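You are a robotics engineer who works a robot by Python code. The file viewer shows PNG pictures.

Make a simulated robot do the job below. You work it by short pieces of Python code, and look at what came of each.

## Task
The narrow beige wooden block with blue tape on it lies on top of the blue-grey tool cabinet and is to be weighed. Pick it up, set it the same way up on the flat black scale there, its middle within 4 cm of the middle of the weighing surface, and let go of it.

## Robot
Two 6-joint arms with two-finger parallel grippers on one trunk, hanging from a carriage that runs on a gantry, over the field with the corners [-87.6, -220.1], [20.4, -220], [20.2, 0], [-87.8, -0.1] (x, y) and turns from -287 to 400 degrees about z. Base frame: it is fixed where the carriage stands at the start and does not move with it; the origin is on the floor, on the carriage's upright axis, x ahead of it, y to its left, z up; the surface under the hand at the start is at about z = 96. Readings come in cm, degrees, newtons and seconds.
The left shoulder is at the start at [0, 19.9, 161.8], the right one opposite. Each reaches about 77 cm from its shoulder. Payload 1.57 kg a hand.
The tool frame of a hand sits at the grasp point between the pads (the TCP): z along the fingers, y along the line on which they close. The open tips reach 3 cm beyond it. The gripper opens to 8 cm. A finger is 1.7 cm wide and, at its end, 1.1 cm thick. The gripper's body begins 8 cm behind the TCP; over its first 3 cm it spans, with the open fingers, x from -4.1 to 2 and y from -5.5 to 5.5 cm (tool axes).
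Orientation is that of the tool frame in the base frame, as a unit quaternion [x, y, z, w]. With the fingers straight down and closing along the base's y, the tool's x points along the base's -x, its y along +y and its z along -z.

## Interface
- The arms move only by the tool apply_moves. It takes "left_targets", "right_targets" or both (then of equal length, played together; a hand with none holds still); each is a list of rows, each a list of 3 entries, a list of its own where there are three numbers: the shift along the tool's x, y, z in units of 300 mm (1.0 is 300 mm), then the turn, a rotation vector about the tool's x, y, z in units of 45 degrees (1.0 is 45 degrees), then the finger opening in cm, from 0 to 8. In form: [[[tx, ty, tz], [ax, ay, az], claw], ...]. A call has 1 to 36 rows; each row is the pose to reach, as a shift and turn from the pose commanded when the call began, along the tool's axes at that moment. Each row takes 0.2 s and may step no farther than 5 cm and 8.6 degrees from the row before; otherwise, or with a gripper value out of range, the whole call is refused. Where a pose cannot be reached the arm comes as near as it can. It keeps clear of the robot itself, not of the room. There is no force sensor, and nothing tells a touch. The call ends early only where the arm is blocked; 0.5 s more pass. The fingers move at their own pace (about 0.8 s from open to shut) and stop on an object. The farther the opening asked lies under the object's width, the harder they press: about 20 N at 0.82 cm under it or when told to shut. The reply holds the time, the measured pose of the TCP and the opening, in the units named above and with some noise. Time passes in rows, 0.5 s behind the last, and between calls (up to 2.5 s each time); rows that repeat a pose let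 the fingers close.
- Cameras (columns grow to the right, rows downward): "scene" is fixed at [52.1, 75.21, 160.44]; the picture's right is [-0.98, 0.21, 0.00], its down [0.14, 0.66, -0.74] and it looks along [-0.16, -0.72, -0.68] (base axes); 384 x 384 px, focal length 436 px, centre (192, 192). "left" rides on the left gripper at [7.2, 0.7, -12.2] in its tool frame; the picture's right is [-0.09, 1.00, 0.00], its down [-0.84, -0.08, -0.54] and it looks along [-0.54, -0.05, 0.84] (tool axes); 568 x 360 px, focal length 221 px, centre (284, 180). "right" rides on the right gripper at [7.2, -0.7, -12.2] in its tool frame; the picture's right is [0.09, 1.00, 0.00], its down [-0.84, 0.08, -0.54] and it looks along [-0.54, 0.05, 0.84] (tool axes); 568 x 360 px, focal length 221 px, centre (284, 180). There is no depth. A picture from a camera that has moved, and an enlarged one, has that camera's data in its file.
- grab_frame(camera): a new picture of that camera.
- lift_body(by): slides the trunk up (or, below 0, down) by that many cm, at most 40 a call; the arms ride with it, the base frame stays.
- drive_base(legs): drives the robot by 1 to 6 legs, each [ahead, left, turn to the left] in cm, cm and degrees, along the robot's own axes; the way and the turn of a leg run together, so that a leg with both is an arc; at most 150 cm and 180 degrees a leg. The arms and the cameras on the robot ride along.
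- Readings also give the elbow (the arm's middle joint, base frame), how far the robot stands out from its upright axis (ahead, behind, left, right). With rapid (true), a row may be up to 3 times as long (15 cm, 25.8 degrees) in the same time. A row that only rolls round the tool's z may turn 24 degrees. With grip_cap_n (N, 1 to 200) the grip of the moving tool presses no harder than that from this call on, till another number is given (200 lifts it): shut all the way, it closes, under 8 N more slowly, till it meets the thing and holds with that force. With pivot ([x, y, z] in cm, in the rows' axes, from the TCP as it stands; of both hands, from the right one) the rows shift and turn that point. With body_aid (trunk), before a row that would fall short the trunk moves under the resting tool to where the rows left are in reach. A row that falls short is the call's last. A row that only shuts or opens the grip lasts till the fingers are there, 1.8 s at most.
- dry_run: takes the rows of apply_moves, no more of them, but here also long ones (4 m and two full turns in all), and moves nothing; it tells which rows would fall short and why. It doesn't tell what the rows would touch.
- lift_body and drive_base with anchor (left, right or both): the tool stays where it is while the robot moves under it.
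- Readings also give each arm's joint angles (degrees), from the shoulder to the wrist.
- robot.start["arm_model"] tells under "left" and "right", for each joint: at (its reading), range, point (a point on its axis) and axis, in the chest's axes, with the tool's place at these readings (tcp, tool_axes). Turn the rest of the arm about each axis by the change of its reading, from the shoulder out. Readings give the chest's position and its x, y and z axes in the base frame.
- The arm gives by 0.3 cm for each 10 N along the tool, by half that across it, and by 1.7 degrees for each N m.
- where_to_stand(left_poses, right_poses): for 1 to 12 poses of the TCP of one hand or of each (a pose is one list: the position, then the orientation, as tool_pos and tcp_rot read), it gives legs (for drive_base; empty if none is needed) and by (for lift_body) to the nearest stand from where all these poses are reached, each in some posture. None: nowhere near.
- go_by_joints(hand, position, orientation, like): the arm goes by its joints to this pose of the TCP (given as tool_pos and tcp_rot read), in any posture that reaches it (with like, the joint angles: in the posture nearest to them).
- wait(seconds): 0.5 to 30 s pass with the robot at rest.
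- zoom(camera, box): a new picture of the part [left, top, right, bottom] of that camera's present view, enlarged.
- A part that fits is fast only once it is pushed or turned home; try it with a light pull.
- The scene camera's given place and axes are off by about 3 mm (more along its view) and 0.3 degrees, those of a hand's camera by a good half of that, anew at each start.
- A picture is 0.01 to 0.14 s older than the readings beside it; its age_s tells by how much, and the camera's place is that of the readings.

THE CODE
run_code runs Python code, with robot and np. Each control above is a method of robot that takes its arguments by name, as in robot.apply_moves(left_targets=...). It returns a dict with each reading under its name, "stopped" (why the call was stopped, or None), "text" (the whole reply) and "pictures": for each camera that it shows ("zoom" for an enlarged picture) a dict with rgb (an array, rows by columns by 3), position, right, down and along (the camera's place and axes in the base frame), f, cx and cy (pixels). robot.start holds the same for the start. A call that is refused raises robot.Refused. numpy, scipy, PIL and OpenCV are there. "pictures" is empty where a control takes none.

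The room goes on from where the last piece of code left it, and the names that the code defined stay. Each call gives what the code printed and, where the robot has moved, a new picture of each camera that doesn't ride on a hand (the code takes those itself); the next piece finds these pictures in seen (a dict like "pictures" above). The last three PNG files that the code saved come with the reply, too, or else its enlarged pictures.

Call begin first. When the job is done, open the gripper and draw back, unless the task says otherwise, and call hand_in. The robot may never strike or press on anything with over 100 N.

Request:
begin()

```text
The code runs in /workdir/runs/start0.
time: 0.0
left_tool_pos: [31.89, 19.92, 100.01]
left_tcp_rot: [0.0, 0.969, 0.0, 0.248]
left_opening: 8.0
left_joint angles: [0.0, -5.3, 0.0, 74.2, 0.0, -40.3, 0.0]
left_elbow: [0.73, 19.76, 131.34]
right_tool_pos: [33.42, -3.55, 99.9]
right_tcp_rot: [0.0, 1.0, 0.0, 0.0]
right_opening: 8.03
right_joint angles: [-26.2, 34.5, 0.0, 20.5, 0.0, -55.0, 26.2]
right_elbow: [18.15, -11.02, 138.49]
trunk travel left (down, up): [-61.7, 1.9]
robot x, y, heading: [0.24, -0.24, 0.3]
stands out: [38.3, 9.4, 26.3, 28.4]
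chest position: [-0.11, -0.07, 161.77]
chest axes: [[1.0, 0.0, 0.0], [0.0, 1.0, 0.0], [0.0, 0.0, 1.0]]
at 0 s; pictures: scene
```

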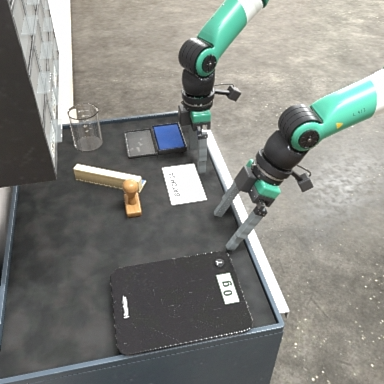

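```python
from PIL import Image
import json
def save(p,name,sc=1):
    im=Image.fromarray(np.asarray(p['rgb']).astype(np.uint8))
    if sc!=1: im=im.resize((int(im.width*sc),int(im.height*sc)),Image.LANCZOS)
    im.save(name)
def meta(p): return {k:v for k,v in p.items() if k!='rgb'}
print({k:v for k,v in robot.start.items() if k not in('pictures',)})
z=robot.zoom(camera='scene',box=[60,140,170,250]); print(z['text'])
z0=z['pictures']['zoom']; print(meta(z0)); save(z0,'z0.png',2)
l=robot.grab_frame(camera='left'); r=robot.grab_frame(camera='right')
L0=l['pictures']['left']; R0=r['pictures']['right']; print(meta(L0),meta(R0))
save(L0,'l0.png',2); save(R0,'r0.png',2)
```

```text
{'stopped': None, 'text': 'time: 0.0\nleft_tool_pos: [31.89, 19.92, 100.01]\nleft_tcp_rot: [0.0, 0.969, 0.0, 0.248]\nleft_opening: 8.0\nleft_joint angles: [0.0, -5.3, 0.0, 74.2, 0.0, -40.3, 0.0]\nleft_elbow: [0.73, 19.76, 131.34]\nright_tool_pos: [33.42, -3.55, 99.9]\nright_tcp_rot: [0.0, 1.0, 0.0, 0.0]\nright_opening: 8.03\nright_joint angles: [-26.2, 34.5, 0.0, 20.5, 0.0, -55.0, 26.2]\nright_elbow: [18.15, -11.02, 138.49]\ntrunk travel left (down, up): [-61.7, 1.9]\nrobot x, y, heading: [0.24, -0.24, 0.3]\nstands out: [38.3, 9.4, 26.3, 28.4]\nchest position: [-0.11, -0.07, 161.77]\nchest axes: [[1.0, 0.0, 0.0], [0.0, 1.0, 0.0], [0.0, 0.0, 1.0]]', 'time': 0.0, 'left_tool_pos': [31.89, 19.92, 100.01], 'left_tcp_rot': [0.0, 0.969, 0.0, 0.248], 'left_opening': 8.0, 'left_joint angles': [0.0, -5.3, 0.0, 74.2, 0.0, -40.3, 0.0], 'left_elbow': [0.73, 19.76, 131.34], 'right_tool_pos': [33.42, -3.55, 99.9], 'right_tcp_rot': [0.0, 1.0, 0.0, 0.0], 'right_opening': 8.03, 'right_joint angles': [-26.2, 34.5, 0.0, 20.5, 0.0, -55.0, 26.2], 'right_elbow': [18.15, -11.02, 138.49], 'trunk travel left (down, up)': [-61.7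, 1.9], 'robot x, y, heading': [0.24, -0.24, 0.3], 'stands out': [38.3, 9.4, 26.3, 28.4], 'chest position': [-0.11, -0.07, 161.77], 'chest axes': [[1.0, 0.0, 0.0], [0.0, 1.0, 0.0], [0.0, 0.0, 1.0]], 'arm_model': {'left': {'at': [-0.01, -5.27, 0.0, 74.2, -0.01, -40.28, 0.01], 'range': [[-107.0, 107.0], [-66.0, 124.0], [0.0, 0.0], [2.0, 147.0], [-164.0, 164.0], [-55.0, 115.0], [-172.0, 172.0]], 'point': [[0.0, 19.96, 9.52], [0.0, 19.96, 0.0], [-0.83, 19.96, -9.05], [0.55, 19.96, -30.47], [6.36, 19.96, -36.29], [21.28, 19.95, -42.04], [24.64, 19.95, -48.18]], 'axis': [[0.0, 0.0, 1.0], [-0.0002, -1.0, 0.0], [0.0, 0.0, 0.0], [-0.0002, -1.0, 0.0], [-0.9331, 0.0002, 0.3596], [-0.0002, -1.0, -0.0001], [-0.4795, 0.0, 0.8776]], 'slides': [False, False, False, False, False, False, False], 'tcp': [32.07, 19.95, -61.78], 'tool_axes': [[-0.8776, 0.0001, -0.4795], [0.0001, 1.0, 0.0], [0.4795, 0.0, -0.8776]]}, 'right': {'at': [-26.16, 34.48, 0.0, 20.53, 0.0, -55.0, 26.16], 'range': [[-107.0, 107.0], [-66.0, 124.0], [0.0, 0.0], [2.0, 147.0], [-164.0, 164.0], [-55.0, 115.0], [-172.0, 172.0]], 'point': [[0.0, -19.96, 9.52], [0.0, -19.96, 0.0], [4.62, -17.69, -7.49], [17.86, -11.18, -23.08], [21.67, -9.31, -30.13], [33.43, -3.54, -39.3], [33.43, -3.54, -46.3]], 'axis': [[0.0, 0.0, -1.0], [0.4409, -0.8976, 0.0], [0.0, 0.0, 0.0], [0.4409, -0.8976, 0.0], [0.7353, 0.3612, -0.5735], [0.4409, -0.8975, 0.0], [0.0001, 0.0, -1.0]], 'slides': [False, False, False, False, False, False, False], 'tcp': [33.43, -3.54, -61.8], 'tool_axes': [[-1.0, -0.0001, -0.0001], [-0.0001, 1.0, 0.0], [0.0001, 0.0, -1.0]]}}}
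3.49 times; it has an f, cx and cy of its own
{'position': array([ 52.1 ,  75.21, 160.44]), 'right': array([-0.9768,  0.2144,  0.    ]), 'down': array([ 0.145 ,  0.6608, -0.7364]), 'along': array([-0.1579, -0.7193, -0.6765]), 'f': 1522.0, 'cx': 460.8, 'cy': 181.5, 'age_s': 0.104}
{'position': array([ 20.03,  20.47, 107.31]), 'right': array([0.0815, 0.9956, 0.0459]), 'down': array([ 0.4762, -0.0794,  0.8758]), 'along': array([ 0.8755, -0.0496, -0.4805]), 'f': 220.7, 'cx': 284.0, 'cy': 180.0, 'age_s': 0.031} {'position': array([ 26.3 ,  -4.18, 112.16]), 'right': array([-9.220e-02,  9.957e-01, -1.000e-04]), 'down': array([0.8384, 0.0777, 0.5395]), 'along': array([ 0.5372,  0.0497, -0.842 ]), 'f': 220.7, 'cx': 284.0, 'cy': 180.0, 'age_s': 0.031}
at 0 s; pictures: z0.png, l0.png, r0.png
```

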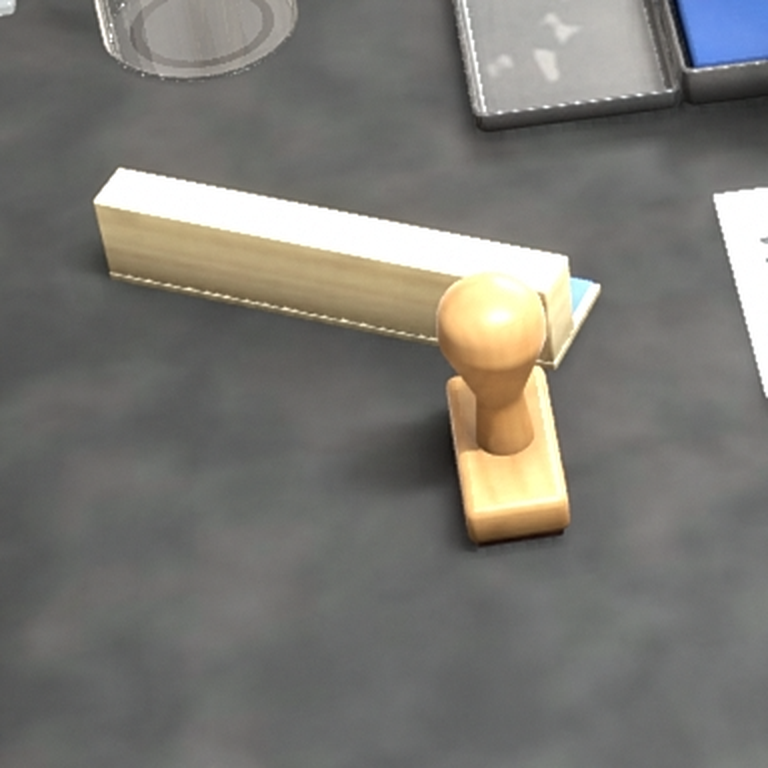

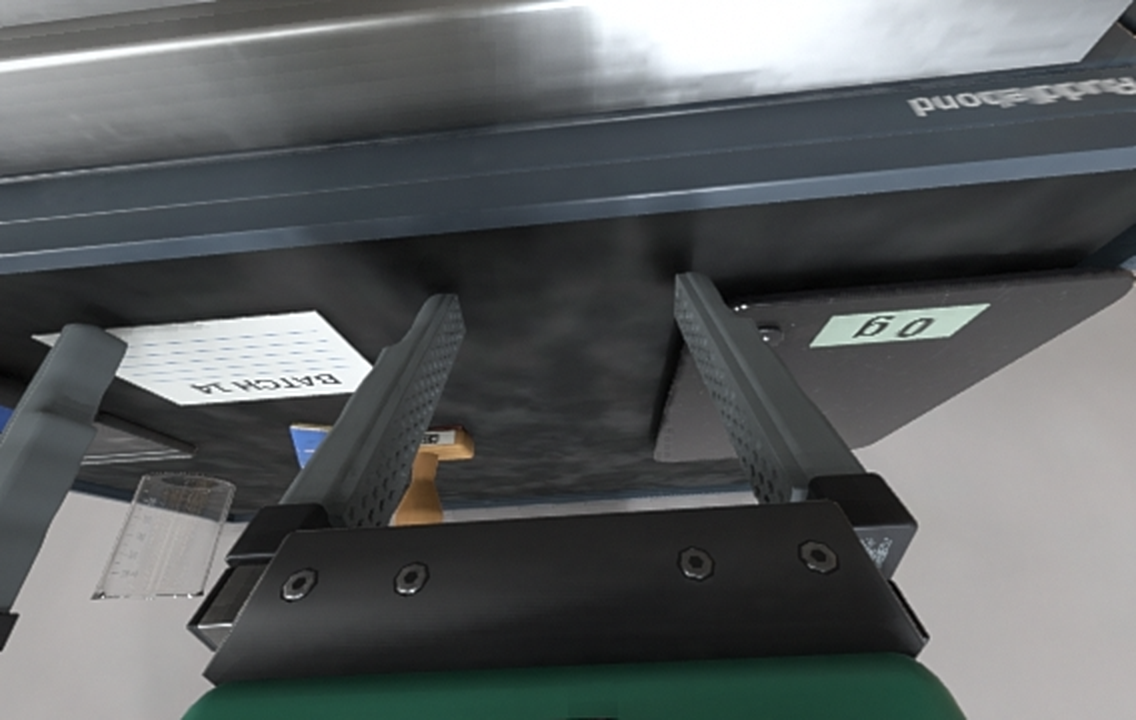

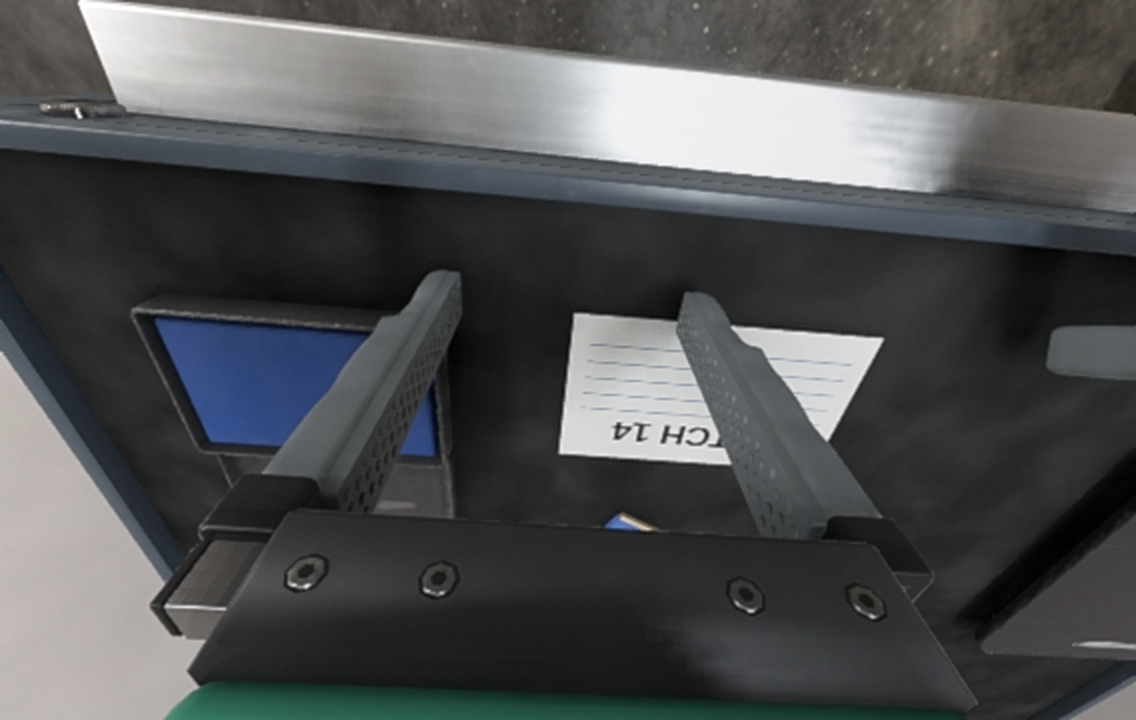

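```python
S=robot.grab_frame(camera='scene')['pictures']['scene']; save(S,'s0.png',3)
z1=robot.zoom(camera='scene',box=[95,225,275,375])['pictures']['zoom']; save(z1,'z1.png',2); print(meta(z1),z1['rgb'].shape)
z2=robot.zoom(camera='scene',box=[0,0,200,200])['pictures']['zoom']; save(z2,'z2.png',2); print(meta(z2))
def ray(p,u,v):
    d=np.array(p['along'])+np.array(p['right'])*(u-p['cx'])/p['f']+np.array(p['down'])*(v-p['cy'])/p['f']
    return np.array(p['position'],float),d/np.linalg.norm(d)
def onz(p,u,v,z):
    o,d=ray(p,u,v); return o+d*(z-o[2])/d[2]
def proj(p,X):
    X=np.array(X,float)-p['position']; a=X@p['along']
    return np.array([p['cx']+p['f']*(X@p['right'])/a,p['cy']+p['f']*(X@p['down'])/a])
def tri(obs):
    A=np.zeros((3,3));b=np.zeros(3)
    for p,u,v in obs:
        o,d=ray(p,u,v);M=np.eye(3)-np.outer(d,d);A+=M;b+=M@o
    X=np.linalg.solve(A,b)
    return X,[np.round(proj(p,X)-[u,v],1) for p,u,v in obs]
print(tri([(L0,316/2,311/2),(R0,884/2,338/2),(S,206,200)]))
print(tri([(L0,183/2,405/2),(R0,559/2,454/2),(z0,714/2,193/2)]))
```

```text
{'position': array([ 52.1 ,  75.21, 160.44]), 'right': array([-0.9768,  0.2144,  0.    ]), 'down': array([ 0.145 ,  0.6608, -0.7364]), 'along': array([-0.1579, -0.7193, -0.6765]), 'f': 930.1, 'cx': 206.9, 'cy': -25.6, 'age_s': 0.104} (384, 384, 3)
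{'position': array([ 52.1 ,  75.21, 160.44]), 'right': array([-0.9768,  0.2144,  0.    ]), 'down': array([ 0.145 ,  0.6608, -0.7364]), 'along': array([-0.1579, -0.7193, -0.6765]), 'f': 837.1, 'cx': 368.6, 'cy': 368.6, 'age_s': 0.104}
(array([34.36289594,  9.60345838, 96.11546194]), [array([ 4.5, -0.8]), array([-3.3,  1.2]), array([ 1.2, -1.3])])
(array([41.99447717, -3.15877894, 96.1334095 ]), [array([ 2. , -0.7]), array([ 0.2, -0.9]), array([-0.2, -3.4])])
at 0 s; pictures: s0.png, z1.png, z2.png
```

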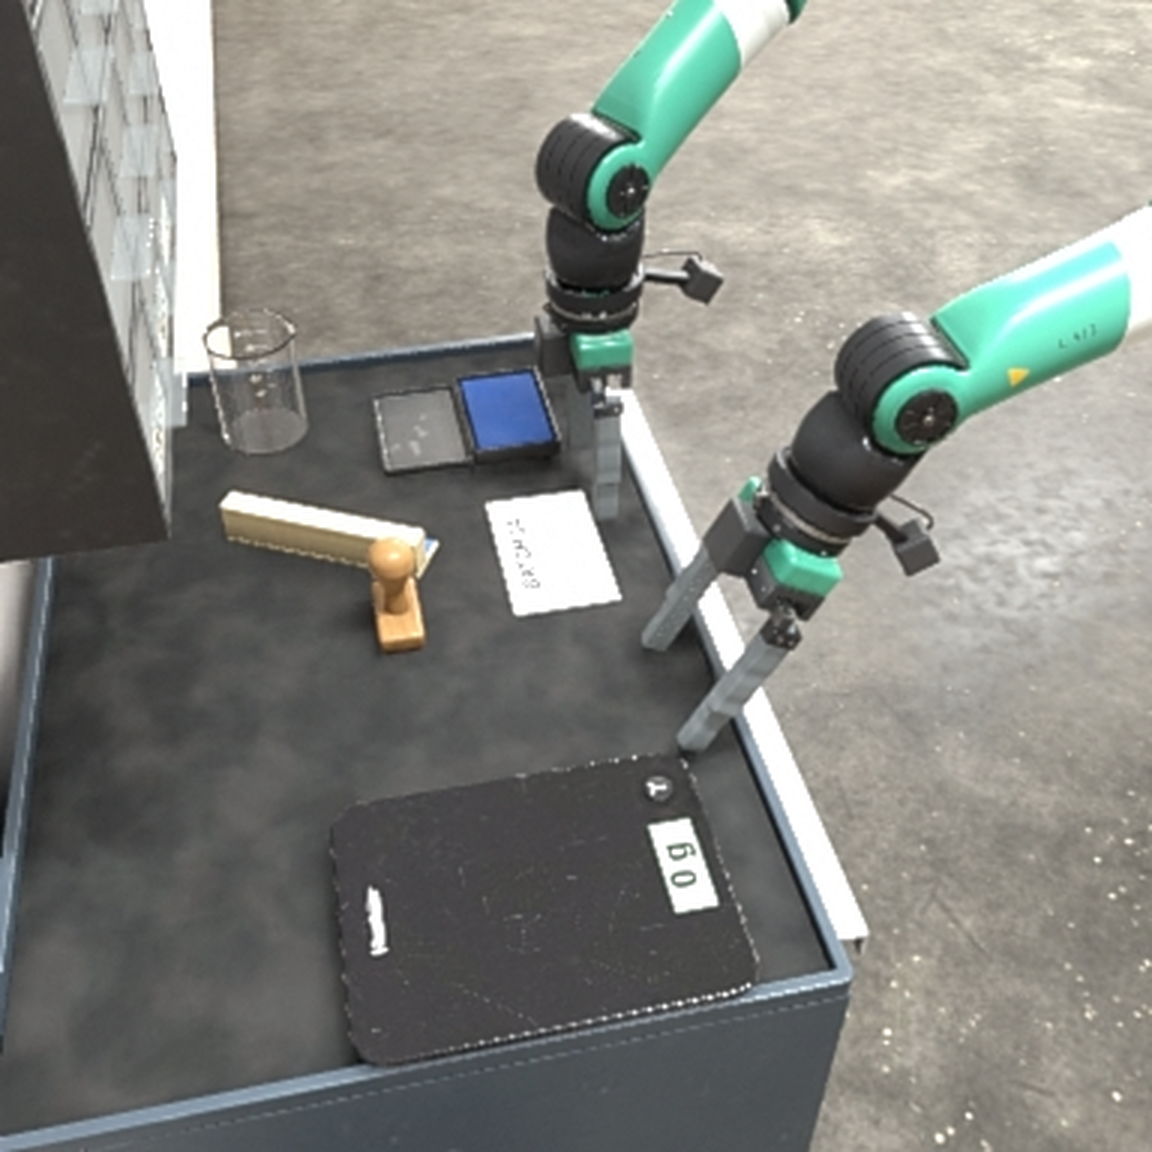

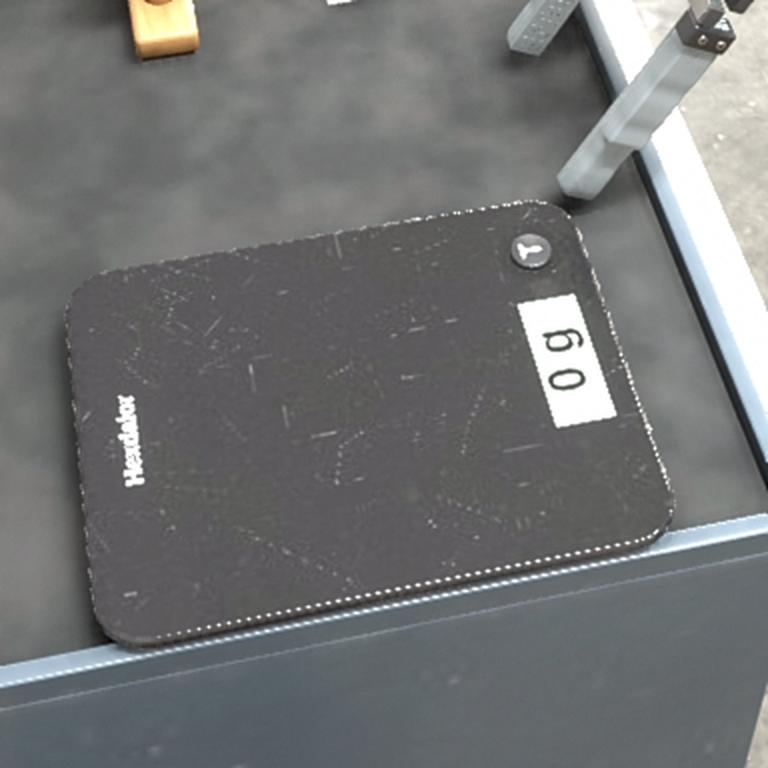

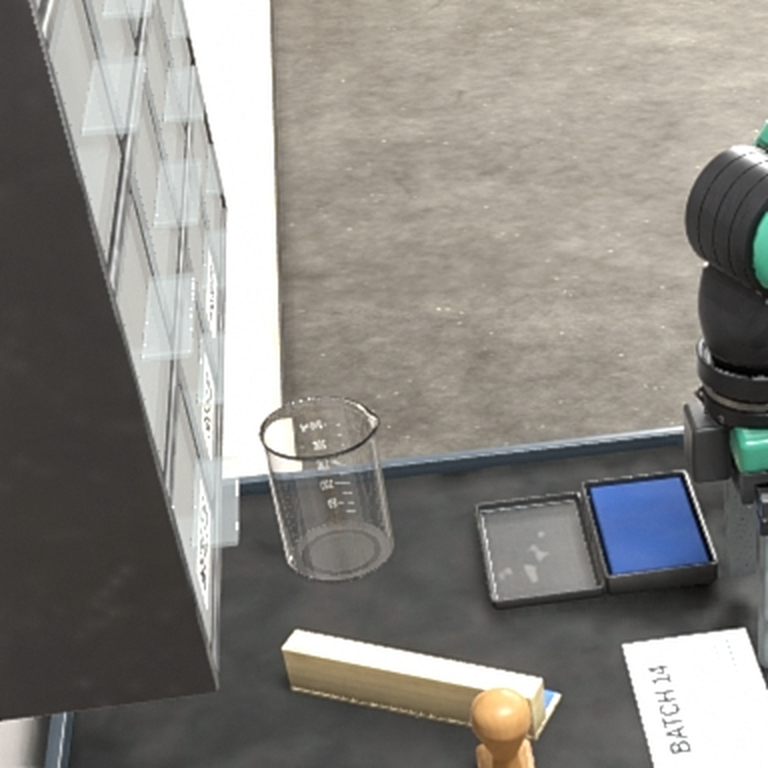

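```python
np.set_printoptions(precision=2,suppress=True)
for n,(u,v) in dict(bl=(110,277),br=(555,366),foot_far=(600,288),st1=(473,545),st2=(568,530)).items(): print(n,onz(z0,u/2,v/2,96.1))
for h in (98.5,99,99.5,100):
    print(h,[onz(z0,u/2,v/2,h) for u,v in [(95,203),(120,169),(568,257),(550,292)]])
for h in (102,103,104): print('knob',onz(z0,491/2,320/2,h))
for n,(u,v) in dict(a=(62,277),b=(563,195),c=(685,537),d=(102,655),T=(531,251)).items(): print(n,onz(z1,u/2,v/2,98))
print('beaker',onz(z2,340/2,550/2,96.2))
for h in (105,110,115,120,125,130): print('cab',h,onz(S,168/3,540/3,h),onz(S,178/3,430/3,h),onz(S,175/3,155/3,h))
for n,(u,v) in dict(a=(845,975),b=(0,1143),c=(50,560),d=(190,378),e=(535,337)).items(): print(n,onz(S,u/3,v/3,97))
```

```text
bl [61.76 -2.81 96.1 ]
br [48.29  4.48 96.1 ]
foot_far [46.41  1.11 96.1 ]
st1 [51.63 11.69 96.1 ]
st2 [48.83 11.67 96.1 ]
98.5 [array([61.79, -3.67, 98.5 ]), array([60.96, -5.26, 98.5 ]), array([47.39,  2.2 , 98.5 ]), array([48.15,  3.73, 98.5 ])]
99 [array([61.71, -3.04, 99.  ]), array([60.89, -4.61, 99.  ]), array([47.43,  2.79, 99.  ]), array([48.18,  4.31, 99.  ])]
99.5 [array([61.63, -2.4 , 99.5 ]), array([60.82, -3.96, 99.5 ]), array([47.47,  3.38, 99.5 ]), array([48.21,  4.88, 99.5 ])]
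100 [array([ 61.55,  -1.76, 100.  ]), array([ 60.75,  -3.31, 100.  ]), array([ 47.51,   3.96, 100.  ]), array([ 48.25,   5.46, 100.  ])]
knob [ 50.19   8.62 102.  ]
knob [ 50.22   9.76 103.  ]
knob [ 50.26  10.9  104.  ]
a [56.16 25.4  98.  ]
b [34.59 25.62 98.  ]
c [34.63 42.31 98.  ]
d [56.08 42.27 98.  ]
T [36.74 28.27 98.  ]
beaker [ 58.33 -16.05  96.2 ]
cab 105 [ 64.16   7.26 105.  ] [ 63.59  -4.86 105.  ] [ 64.07 -50.65 105.  ]
cab 110 [ 63.08  13.38 110.  ] [ 62.55   2.36 110.  ] [ 62.99 -39.3  110.  ]
cab 115 [ 61.99  19.51 115.  ] [ 61.51   9.59 115.  ] [ 61.91 -27.95 115.  ]
cab 120 [ 60.9   25.64 120.  ] [ 60.48  16.81 120.  ] [ 60.83 -16.6  120.  ]
cab 125 [ 59.81  31.77 125.  ] [ 59.44  24.03 125.  ] [ 59.75  -5.25 125.  ]
cab 130 [ 58.72  37.9  130.  ] [ 58.41  31.25 130.  ] [ 58.67   6.1  130.  ]
a [29.96 41.87 97.  ]
b [73.45 41.62 97.  ]
c [74.26 -2.12 97.  ]
d [ 64.27 -23.89  97.  ]
e [ 34.1  -23.91  97.  ]
at 0 s; pictures: none, as the robot has not moved
```

```python
from scipy.spatial.transform import Rotation as Rot, Slerp
st=dict(robot.start)
def upd(r):
    global st
    for k,v in r.items():
        if k not in('pictures',): st[k]=v
    return r
def pose(h): return np.array(st[h+'_tool_pos'],float),Rot.from_quat(st[h+'_tcp_rot'])
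def ori(yaw,tilt):
    return Rot.from_euler('z',yaw,degrees=True)*Rot.from_euler('y',180-tilt,degrees=True)
def rows(h,P,R,claw,step=2.5,astep=5,n=None):
    p0,R0_=pose(h); dp=R0_.inv().apply(np.array(P,float)-p0); rv=(R0_.inv()*R).as_rotvec(degrees=True)
    if n is None: n=int(max(1,np.ceil(np.linalg.norm(dp)/step),np.ceil(np.linalg.norm(rv)/astep)))
    return [[list(map(float,dp*(i+1)/n/30)),list(map(float,rv*(i+1)/n/45)),float(claw)] for i in range(n)]
def show():
    for k in ('time','stopped','left_tool_pos','left_tcp_rot','left_opening','left_joint angles','right_tool_pos','right_tcp_rot','right_joint angles','robot x, y, heading','chest position'): print(k,st.get(k))
def grab(c): return robot.grab_frame(camera=c)['pictures'][c]
print(ori(0,28.7).as_quat())
lr=rows('left',[36,20,116],ori(0,62),8,n=12); rr=rows('right',[40,-10,114],ori(15,35),8,n=12)
print(robot.dry_run(left_targets=lr,right_targets=rr)['text'])
```

```text
[0.   0.97 0.   0.25]
right hand would fall short: row 1, 2, 3, 4, 5, 6, 7, 8, 9, 10, 11, 12 (row 1: joint 5 at its end (1 is at the shoulder); short by 1.3 cm and 3.0 degrees; no clear posture reaches the last pose from here; it does with the tool turned by [-12.0, -3.0, -9.0] degrees about the base axes; with body_aid the robot looks for a place from which the rows are in reach)
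at 0 s; pictures: scene
```

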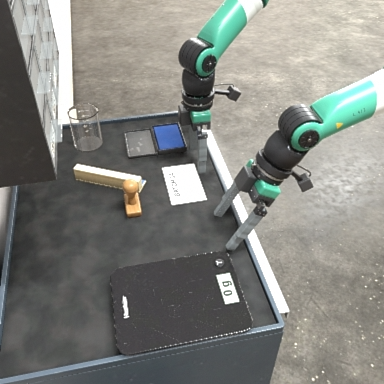

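```python
for P,y,t in [([42,-4,112],22,45),([44,-4,112],20,45),([42,-4,114],22,55)]:
    rr=rows('right',P,ori(y,t),8,n=12)
    print(P,robot.dry_run(left_targets=lr,right_targets=rr)['text'])
```

```text
[42, -4, 112] right hand would fall short: row 1, 2, 3, 4, 5, 6, 7, 8, 9, 10, 11, 12 (row 1: joint 5 at its end (1 is at the shoulder); short by 1.1 cm and 4.0 degrees; another posture of the arm reaches the last pose; with body_aid the robot looks for a place from which the rows are in reach)
[44, -4, 112] right hand would fall short: row 1, 2, 3, 4, 5, 6, 7, 8, 9, 10, 11, 12 (row 1: joint 5 at its end (1 is at the shoulder); short by 1.2 cm and 4.0 degrees; another posture of the arm reaches the last pose; with body_aid the robot looks for a place from which the rows are in reach)
[42, -4, 114] right hand would fall short: row 1, 2, 3, 4, 5, 6, 7, 8, 9, 10, 11, 12 (row 1: joint 5 at its end (1 is at the shoulder); short by 1.3 cm and 5.0 degrees; another posture of the arm reaches the last pose; with body_aid the robot looks for a place from which the rows are in reach)
at 0 s; pictures: scene
```

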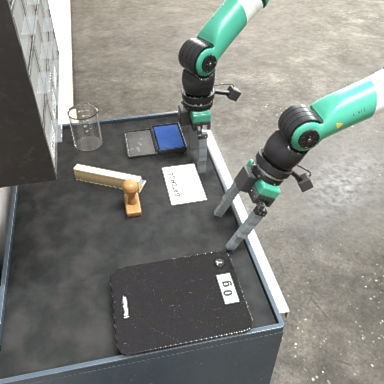

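```python
AM=robot.start['arm_model']
def fk(h,q,chest=None,axes=None,pts=False):
    m=AM[h]; R=np.eye(3); t=np.zeros(3); out=[]
    for i in range(7):
        a=np.array(m['axis'][i]); p=np.array(m['point'][i]); out.append(R@p+t)
        if np.linalg.norm(a)<.5: continue
        Ri=Rot.from_rotvec(a/np.linalg.norm(a)*np.radians(q[i]-m['at'][i])).as_matrix()
        t=t+R@(p-Ri@p); R=R@Ri
    C=np.array(st['chest position'] if chest is None else chest,float); A=np.array(st['chest axes'] if axes is None else axes).T
    P=C+A@(R@np.array(m['tcp'])+t); RR=Rot.from_matrix(A@R@np.array(m['tool_axes']).T)
    if pts: return P,RR,[C+A@o for o in out]
    return P,RR
for h in('left','right'):
    P,R=fk(h,st[h+'_joint angles']); print(P,R.as_quat())
def path_rows(h,poses,claw):
    p0,R0_=pose(h)
    return [[list(map(float,R0_.inv().apply(P-p0)/30)),list(map(float,(R0_.inv()*R).as_rotvec(degrees=True)/45)),float(claw)] for P,R in poses]
def jposes(h,q1,n):
    q0=np.array(st[h+'_joint angles']); return [fk(h,q0+(np.array(q1)-q0)*(i+1)/n) for i in range(n)]
qr=[-10,-5,0,97,0,-50,10]
ps=jposes('right',qr,16)
for P,R in ps: print(P,R.apply([0,0,1]))
rr=path_rows('right',ps,8); lr=rows('left',[36,20,116],ori(0,62),8,n=16)
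print(robot.dry_run(left_targets=lr,right_targets=rr)['text'])
```

```text
[31.92 19.88 99.97] [-0.    0.97 -0.    0.25]
[33.31 -3.59 99.97] [-0.  1. -0. -0.]
[34.19 -3.9  99.87] [ 0.04  0.02 -1.  ]
[35.01 -4.27 99.89] [ 0.08  0.04 -1.  ]
[ 35.77  -4.68 100.02] [ 0.13  0.05 -0.99]
[ 36.45  -5.15 100.28] [ 0.17  0.07 -0.98]
[ 37.07  -5.66 100.64] [ 0.21  0.08 -0.97]
[ 37.61  -6.21 101.13] [ 0.25  0.09 -0.96]
[ 38.08  -6.8  101.72] [ 0.3   0.1  -0.95]
[ 38.47  -7.42 102.44] [ 0.34  0.11 -0.93]
[ 38.79  -8.07 103.26] [ 0.38  0.12 -0.92]
[ 39.02  -8.76 104.2 ] [ 0.42  0.12 -0.9 ]
[ 39.17  -9.46 105.25] [ 0.47  0.13 -0.88]
[ 39.23 -10.19 106.4 ] [ 0.51  0.13 -0.85]
[ 39.21 -10.93 107.66] [ 0.55  0.13 -0.83]
[ 39.11 -11.68 109.03] [ 0.59  0.12 -0.8 ]
[ 38.92 -12.44 110.49] [ 0.62  0.12 -0.77]
[ 38.64 -13.2  112.06] [ 0.66  0.12 -0.74]
every row is in reach
at 0 s; pictures: scene
```

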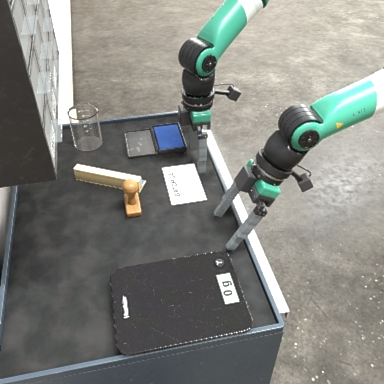

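```python
r=upd(robot.lift_body(by=1.7)); show()
qr=[-22,-2,0,92,0,-45,20]
ps=jposes('right',qr,16)
for P,R in ps: print(P,P+R.apply([0,-4.5,3]),P+R.apply([0,4.5,3]))
rr=path_rows('right',ps,8); lr=rows('left',[36,20,117],ori(0,62),8,n=16)
print(robot.dry_run(left_targets=lr,right_targets=rr)['text'])
```

```text
time 0.8
stopped None
left_tool_pos [32.02, 19.97, 101.58]
left_tcp_rot [0.0, 0.969, 0.0, 0.247]
left_opening 8.0
left_joint angles [0.0, -5.3, 0.0, 74.2, 0.0, -40.3, 0.0]
right_tool_pos [33.38, -3.55, 101.7]
right_tcp_rot [0.0, 1.0, 0.0, 0.0]
right_joint angles [-26.2, 34.5, 0.0, 20.3, 0.0, -54.9, 26.2]
robot x, y, heading [0.24, -0.24, 0.3]
chest position [-0.08, -0.03, 163.45]
[ 34.03  -3.4  101.52] [34.17 -7.84 98.43] [34.15  1.16 98.62]
[ 34.76  -3.24 101.56] [35.05 -7.61 98.39] [35.    1.38 98.76]
[ 35.44  -3.11 101.72] [35.88 -7.42 98.47] [35.79  1.56 99.03]
[ 36.06  -3.02 101.99] [36.66 -7.26 98.68] [36.52  1.71 99.41]
[ 36.63  -2.96 102.38] [37.38 -7.13 99.02] [37.18  1.82 99.91]
[ 37.13  -2.93 102.88] [38.05 -7.04 99.48] [ 37.79   1.89 100.53]
[ 37.58  -2.94 103.49] [ 38.66  -6.98 100.06] [ 38.33   1.93 101.26]
[ 37.96  -2.98 104.21] [ 39.2   -6.95 100.76] [ 38.8    1.94 102.11]
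[ 38.27  -3.04 105.05] [ 39.69  -6.96 101.59] [ 39.21   1.91 103.07]
[ 38.53  -3.14 105.99] [ 40.1   -7.   102.54] [ 39.54   1.84 104.14]
[ 38.71  -3.27 107.04] [ 40.45  -7.07 103.6 ] [ 39.8    1.74 105.33]
[ 38.83  -3.44 108.19] [ 40.73  -7.17 104.78] [ 39.98   1.61 106.61]
[ 38.87  -3.63 109.45] [ 40.94  -7.31 106.07] [ 40.1    1.44 108.  ]
[ 38.85  -3.85 110.8 ] [ 41.08  -7.48 107.47] [ 40.13   1.24 109.49]
[ 38.75  -4.09 112.26] [ 41.14  -7.68 108.98] [ 40.09   1.01 111.08]
[ 38.58  -4.37 113.8 ] [ 41.12  -7.9  110.59] [ 39.97   0.75 112.77]
every row is in reach
at 1 s; pictures: scene
```

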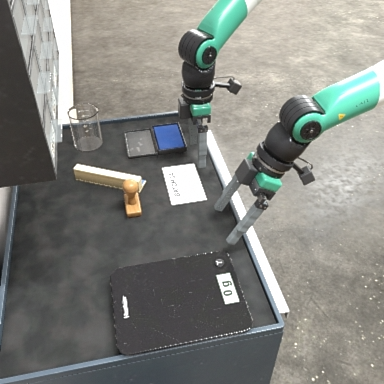

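```python
upd(robot.apply_moves(right_targets=[[[0,0,0],[0,0,0],4.0]]))
rr=path_rows('right',ps,4.0)
for i in range(11,16): rr[i][2]=8.0
r=upd(robot.apply_moves(left_targets=lr,right_targets=rr)); show()
L1=grab('left'); R1=grab('right'); save(L1,'l1.png',2); save(R1,'r1.png',2)
```

```text
time 5.3
stopped None
left_tool_pos [36.21, 20.09, 117.18]
left_tcp_rot [0.001, 0.858, -0.001, 0.513]
left_opening 8.0
left_joint angles [0.2, -19.0, 0.0, 102.8, 0.8, -22.0, -0.9]
right_tool_pos [38.75, -4.63, 113.93]
right_tcp_rot [-0.015, 0.924, 0.138, 0.356]
right_joint angles [-21.5, -2.1, 0.0, 92.3, 0.6, -45.3, 19.4]
robot x, y, heading [0.24, -0.24, 0.3]
chest position [-0.08, -0.03, 163.42]
at 5 s; pictures: scene, l1.png, r1.png
```

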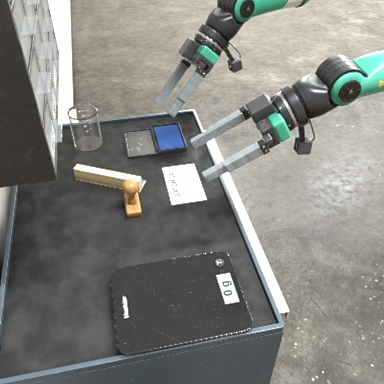

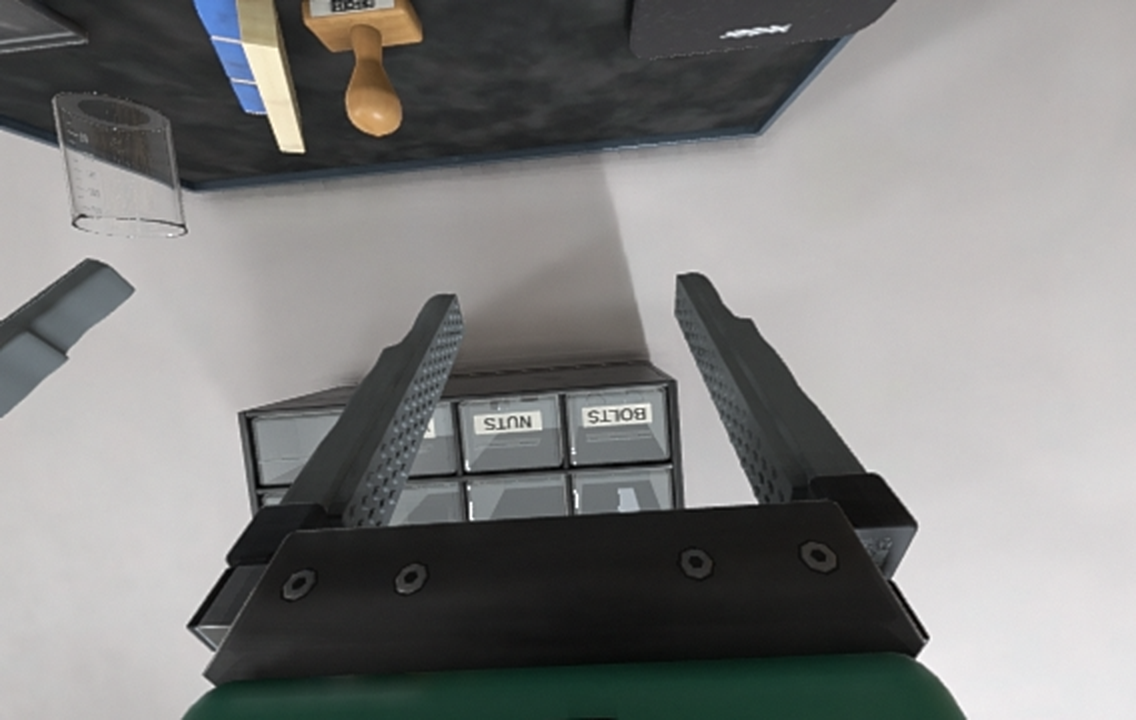

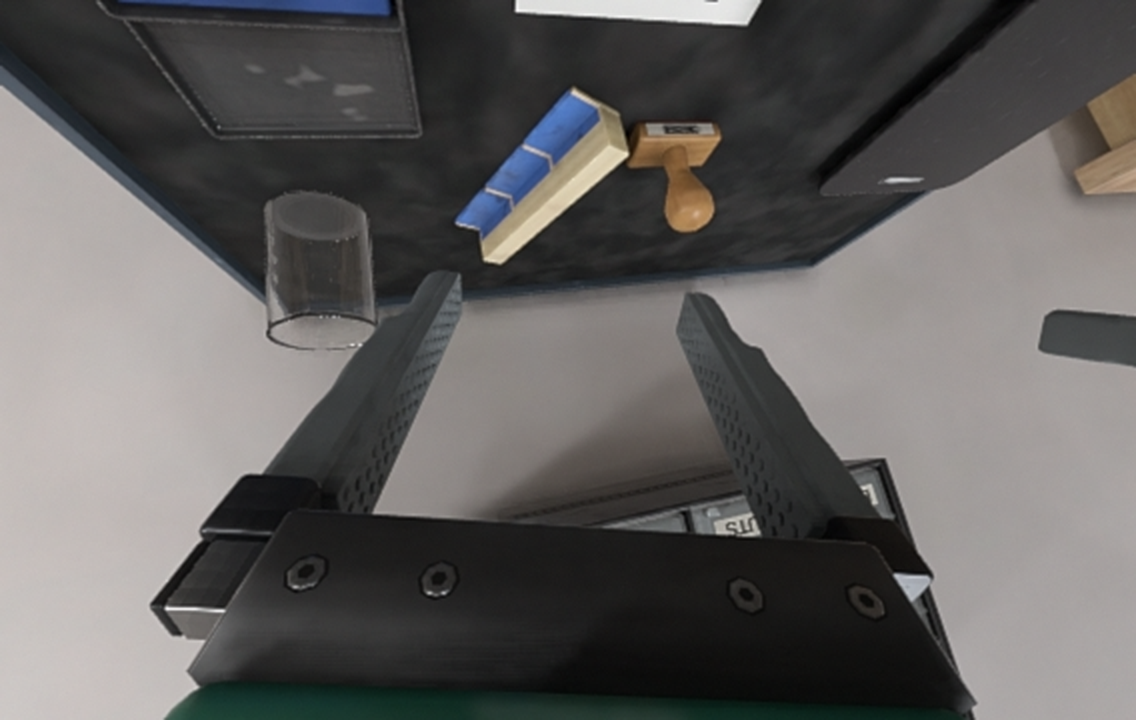

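```python
print('cab corner',tri([(S,168/3,540/3),(L1,676/2,381/2),(R1,885/2,459/2)]))
zr=robot.zoom(camera='right',box=[215,20,375,150])['pictures']['zoom']; print(zr['rgb'].shape,meta(zr)); save(zr,'zr.png',2)
zl=robot.zoom(camera='left',box=[80,0,230,95])['pictures']['zoom']; print(zl['rgb'].shape,meta(zl)); save(zl,'zl.png',2)
```

```text
cab corner (array([ 60.35,  28.01, 122.17]), [array([ 0.6, -1.5]), array([1.6, 0.4]), array([-1.8, -1. ])])
(360, 568, 3) {'position': array([ 25.43,  -7.95, 117.58]), 'right': array([-0.2 ,  0.96,  0.18]), 'down': array([ 0.26, -0.13,  0.96]), 'along': array([ 0.95,  0.23, -0.23]), 'f': 611.1, 'cx': 253.5, 'cy': 443.1, 'age_s': 0.032}
(360, 568, 3) {'position': array([ 21.99,  20.59, 116.54]), 'right': array([0.05, 1.  , 0.08]), 'down': array([-0.08, -0.08,  0.99]), 'along': array([ 1.  , -0.05,  0.08]), 'f': 835.6, 'cx': 772.5, 'cy': 681.6, 'age_s': 0.032}
at 5 s; pictures: zr.png, zl.png
```

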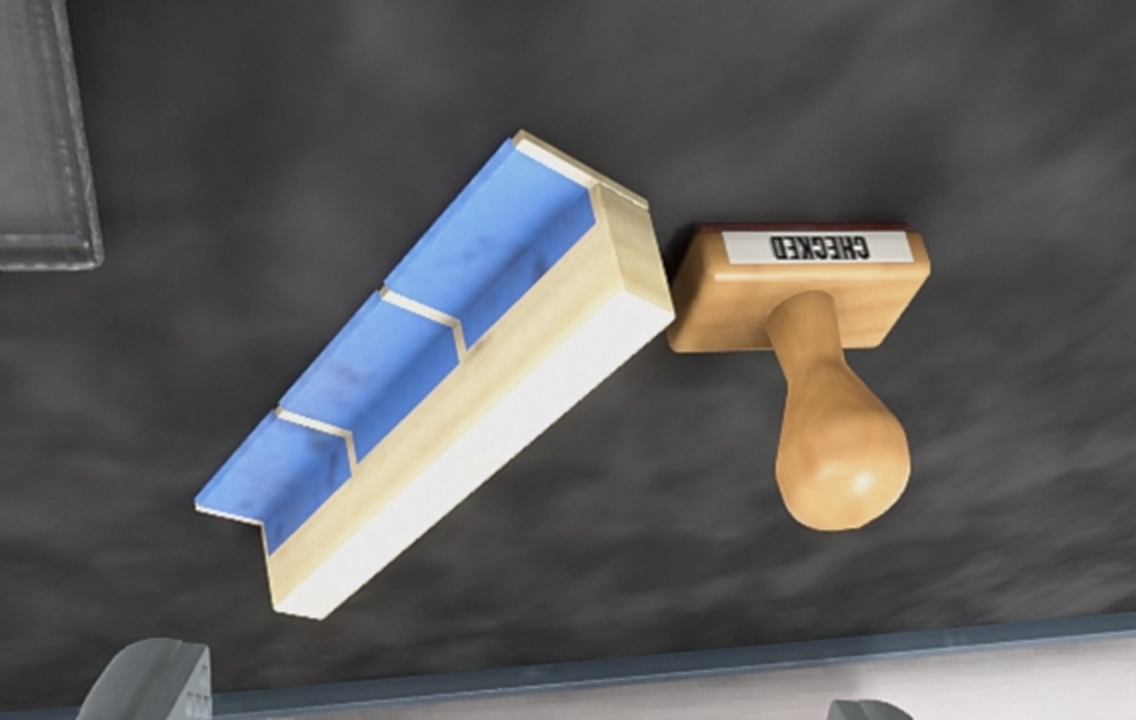

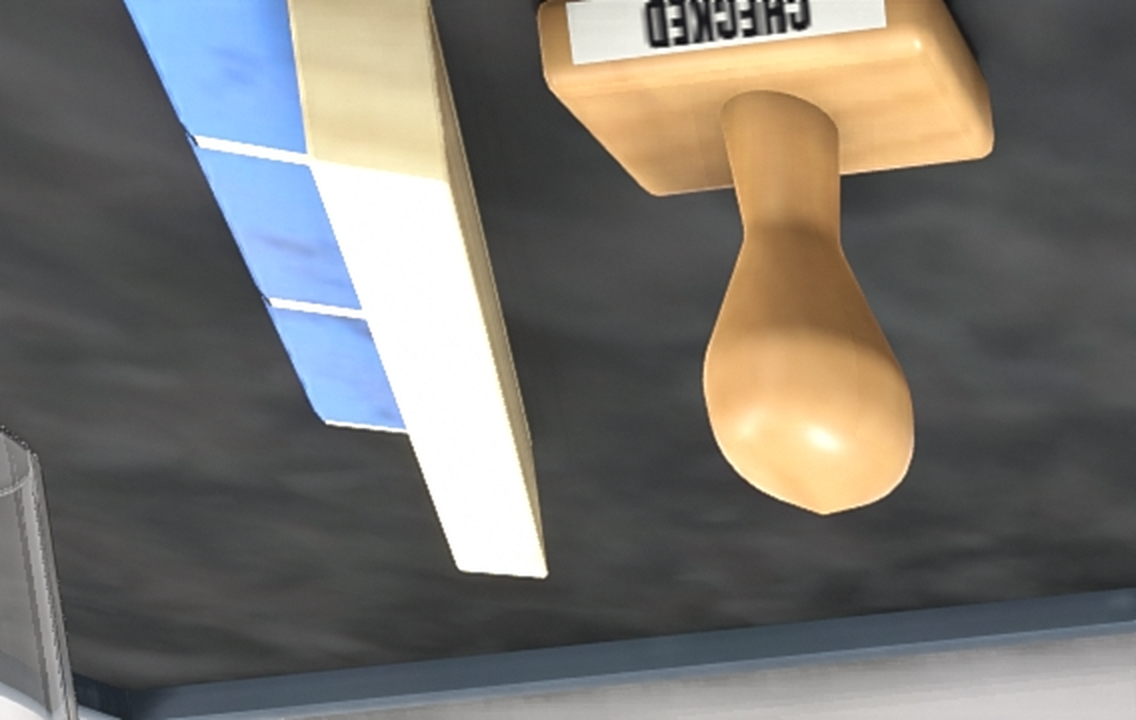

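```python
def T(*o): return tri([(p,u/2,v/2) for p,u,v in o])
A=T((z0,95,203),(zr,322,619),(zl,547,577)); B=T((z0,120,169),(zr,274,610),(zl,458,570))
C=T((z0,568,257),(zr,626,291),(zl,311,162)); D=T((z0,550,292),(zr,675,316),(zl,447,181))
for x in (A,B,C,D): print(x)
print('foot near',T((z0,600,285),(zr,516,145)),'foot far',T((zr,195,508),(zl,325,423)))
print('bottom near',T((z0,555,366),(zr,648,202)))
print('knob',T((z0,491,322),(zr,843,462),(zl,808,400)))
print('knob top',T((zr,838,528),(zl,824,513)))
print('stamp corners',T((zr,676,350),(zl,655,194)),T((zr,880,346),(zl,990,156)))
print('scale corner', T((z1,75,287),(R1,824,192),(L1,636,54)))
```

```text
(array([61.73, -3.34, 99.13]), [array([-0.9, -4.6]), array([-0. , -2.2]), array([ 3.9, -2.2])])
(array([60.9 , -4.91, 99.13]), [array([-0.6, -4.5]), array([-0.2, -2.1]), array([ 4.3, -2.3])])
(array([47.34,  2.64, 99.12]), [array([ 1. , -3.3]), array([-2.1,  0.2]), array([ 7.5, -4.3])])
(array([48.14,  4.13, 99.1 ]), [array([ 0.3, -3.3]), array([-1.3, -0.8]), array([ 6.3, -3.5])])
foot near (array([46.44,  0.65, 95.93]), [array([-1.4, -1.1]), array([ 1.3, -2.5])]) foot far (array([59.64, -6.92, 96.32]), [array([ 0., -0.]), array([ 0., -0.])])
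bottom near (array([48.25,  4.26, 95.87]), [array([0.4, 0.2]), array([-0.3,  0.6])])
knob (array([ 50.05,   8.55, 101.97]), [array([ 2.3, -1.9]), array([-3.5,  0.1]), array([ 7. , -0.2])])
knob top (array([ 50.29,   8.27, 103.65]), [array([-0. , -0.1]), array([0.1, 0.1])])
stamp corners (array([51.15,  5.58, 97.76]), [array([0. , 0.3]), array([-0.3, -0.7])]) (array([51.01, 11.44, 97.9 ]), [array([ 0., -0.]), array([-0. , -0.1])])
scale corner (array([55.4 , 25.82, 97.8 ]), [array([ 3.4, -1.2]), array([-2.8,  0.2]), array([2.6, 0.8])])
at 5 s; pictures: none, as the robot has not moved
```

```python
from scipy.optimize import least_squares
def ik(h,P,R,chest,q0=None):
    q0=np.array(st[h+'_joint angles'] if q0 is None else q0,float); idx=[0,1,3,4,5,6]
    def f(x):
        q=np.zeros(7); q[idx]=x; p,r=fk(h,q,chest,np.eye(3)); return np.r_[p-P,(r*R.inv()).as_rotvec()*20]
    s=least_squares(f,q0[idx]); q=np.zeros(7); q[idx]=s.x; return q,round(float(np.linalg.norm(s.fun)),3)
cen=(A[0]+B[0]+C[0]+D[0])/4; dv=(A[0]+B[0]-C[0]-D[0])/2; yaw=np.degrees(np.arctan2(dv[1],dv[0])); print(cen,yaw)
ax=np.array([np.cos(np.radians(yaw)),np.sin(np.radians(yaw)),0]); lat=np.array([-ax[1],ax[0],0])
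TILT=30
G=cen-ax*0.95; G[2]=100.0; RG=ori(yaw,TILT); print(G)
for cx in (4,6,8):
    for cz in (150,152,154): print(cx,cz,ik('left',G,RG,[cx,0,cz]))
for cx in (-5,-3,-1):
    for cz in (152,154,156): print('scale',cx,cz,ik('left',np.array([45.2,35,101.9]),ori(0,TILT),[cx,0,cz]))
print(fk('right',[-5,-12,0,115,0,-50,0],pts=True))
```

```text
[54.53 -0.37 99.12] -28.93418603080679
[ 53.69   0.09 100.  ]
4 150 (array([-19.9 ,  34.24,   0.  ,  45.8 ,   5.84, -50.49, -11.57]), 0.0)
4 152 (array([-19.9 ,  37.52,   0.  ,  34.23,   6.7 , -42.26, -12.82]), 0.0)
4 154 (array([-19.94,  44.37,   0.  ,  14.4 ,   9.11, -28.95, -15.76]), 0.41)
6 150 (array([-20.86,  28.54,   0.  ,  56.14,   4.91, -55.03,  -9.83]), 0.0)
6 152 (array([-20.86,  30.3 ,   0.  ,  47.96,   5.37, -48.63, -10.56]), 0.0)
6 154 (array([-20.86,  33.56,   0.  ,  36.59,   6.2 , -40.56, -11.72]), 0.0)
8 150 (array([-21.91,  23.76,   0.  ,  64.29,   4.11, -58.3 ,  -8.25]), 0.0)
8 152 (array([-21.91,  24.92,   0.  ,  57.39,   4.41, -52.58,  -8.77]), 0.0)
8 154 (array([-21.91,  26.88,   0.  ,  48.9 ,   4.86, -46.07,  -9.47]), 0.0)
scale -5 152 (array([ 21.12,  32.28,   0.  ,  49.18,  12.89, -53.85, -26.18]), 0.0)
scale -5 154 (array([ 21.12,  34.91,   0.  ,  39.07,  14.36, -46.59, -28.47]), 0.0)
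scale -5 156 (array([ 21.11,  44.02,   0.  ,  14.4 ,  20.04, -31.67, -35.74]), 0.02)
scale -3 152 (array([ 22.15,  26.96,   0.  ,  58.64,  12.83, -58.12, -26.28]), 0.0)
scale -3 154 (array([ 22.15,  28.52,   0.  ,  50.9 ,  13.82, -52.11, -28.02]), 0.0)
scale -3 156 (array([ 22.15,  31.27,   0.  ,  40.67,  15.5 , -44.86, -30.55]), 0.0)
scale -1 152 (array([ 23.29,  22.38,   0.  ,  66.3 ,  13.01, -61.37, -26.76]), 0.0)
scale -1 154 (array([ 23.29,  23.44,   0.  ,  59.62,  13.81, -55.9 , -28.29]), 0.0)
scale -1 156 (array([ 23.29,  25.22,   0.  ,  51.52,  15.  , -49.79, -30.26]), 0.0)
(array([ 38.37, -16.63, 121.58]), Rotation.from_matrix(array([[-0.6 , -0.09,  0.8 ],
                            [-0.05,  1.  ,  0.07],
                            [-0.8 , -0.  , -0.6 ]])), [array([ -0.08, -19.99, 172.94]), array([ -0.08, -19.99, 163.42]), array([ -1.96, -20.15, 154.53]), array([ -3.1 , -20.25, 133.1 ]), array([  4.95, -19.54, 131.53]), array([ 20.47, -18.19, 135.13]), array([ 26.04, -17.71, 130.91])])
at 5 s; pictures: none, as the robot has not moved
```

```python
rr=path_rows('right',jposes('right',[-3,-12,0,115,0,-49,0],10),8)
r=upd(robot.apply_moves(right_targets=rr)); print(r['stopped'])
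r=upd(robot.drive_base(legs=[[5.8,0,0]])); show()
PRE=G+[0,0,st['chest position'][2]-152]
lr=rows('left',PRE,RG,5.0,step=2,astep=4); print(PRE,len(lr))
d=robot.dry_run(left_targets=lr); print(d['text'])
```

```text
None
time 9.0
stopped None
left_tool_pos [41.76, 19.9, 117.14]
left_tcp_rot [0.001, 0.857, -0.001, 0.516]
left_opening 8.0
left_joint angles [0.3, -19.1, 0.0, 102.5, 1.2, -21.3, -1.2]
right_tool_pos [44.19, -17.76, 121.73]
right_tcp_rot [-0.023, 0.89, 0.013, 0.456]
right_joint angles [-3.8, -12.5, 0.0, 114.6, -0.9, -47.9, 1.1]
robot x, y, heading [5.82, -0.13, 0.0]
chest position [5.61, 0.01, 163.33]
[ 53.69   0.09 111.33] 12
every row is in reach
at 9 s; pictures: scene
```

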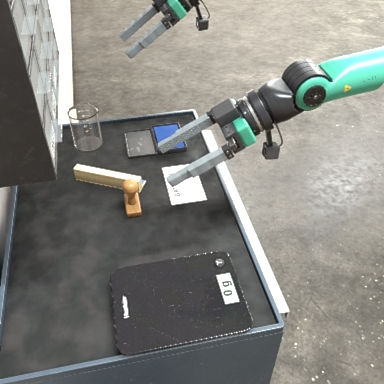

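```python
r=upd(robot.apply_moves(left_targets=lr)); show()
L2=grab('left')
from PIL import ImageDraw
def mark(p,pts,name,sc=2):
    im=Image.fromarray(np.asarray(p['rgb']).astype(np.uint8)); im=im.resize((im.width*sc,im.height*sc),Image.LANCZOS); d=ImageDraw.Draw(im)
    for X in pts:
        u,v=proj(p,X)*sc; d.ellipse([u-3,v-3,u+3,v+3],outline='red')
    im.save(name)
mark(L2,[A[0],B[0],C[0],D[0],cen],'l2.png')
S2=grab('scene'); save(S2,'s2.png',3)
```

```text
time 12.0
stopped None
left_tool_pos [53.59, 0.25, 111.36]
left_tcp_rot [0.242, 0.935, -0.067, 0.252]
left_opening 4.99
left_joint angles [-20.5, 31.3, 0.0, 46.0, 5.9, -47.6, -11.3]
right_tool_pos [44.22, -17.76, 121.73]
right_tcp_rot [-0.023, 0.89, 0.013, 0.456]
right_joint angles [-3.8, -12.5, 0.0, 114.6, -0.9, -47.9, 1.1]
robot x, y, heading [5.84, -0.13, 0.0]
chest position [5.64, 0.01, 163.33]
at 12 s; pictures: scene, l2.png, s2.png
```

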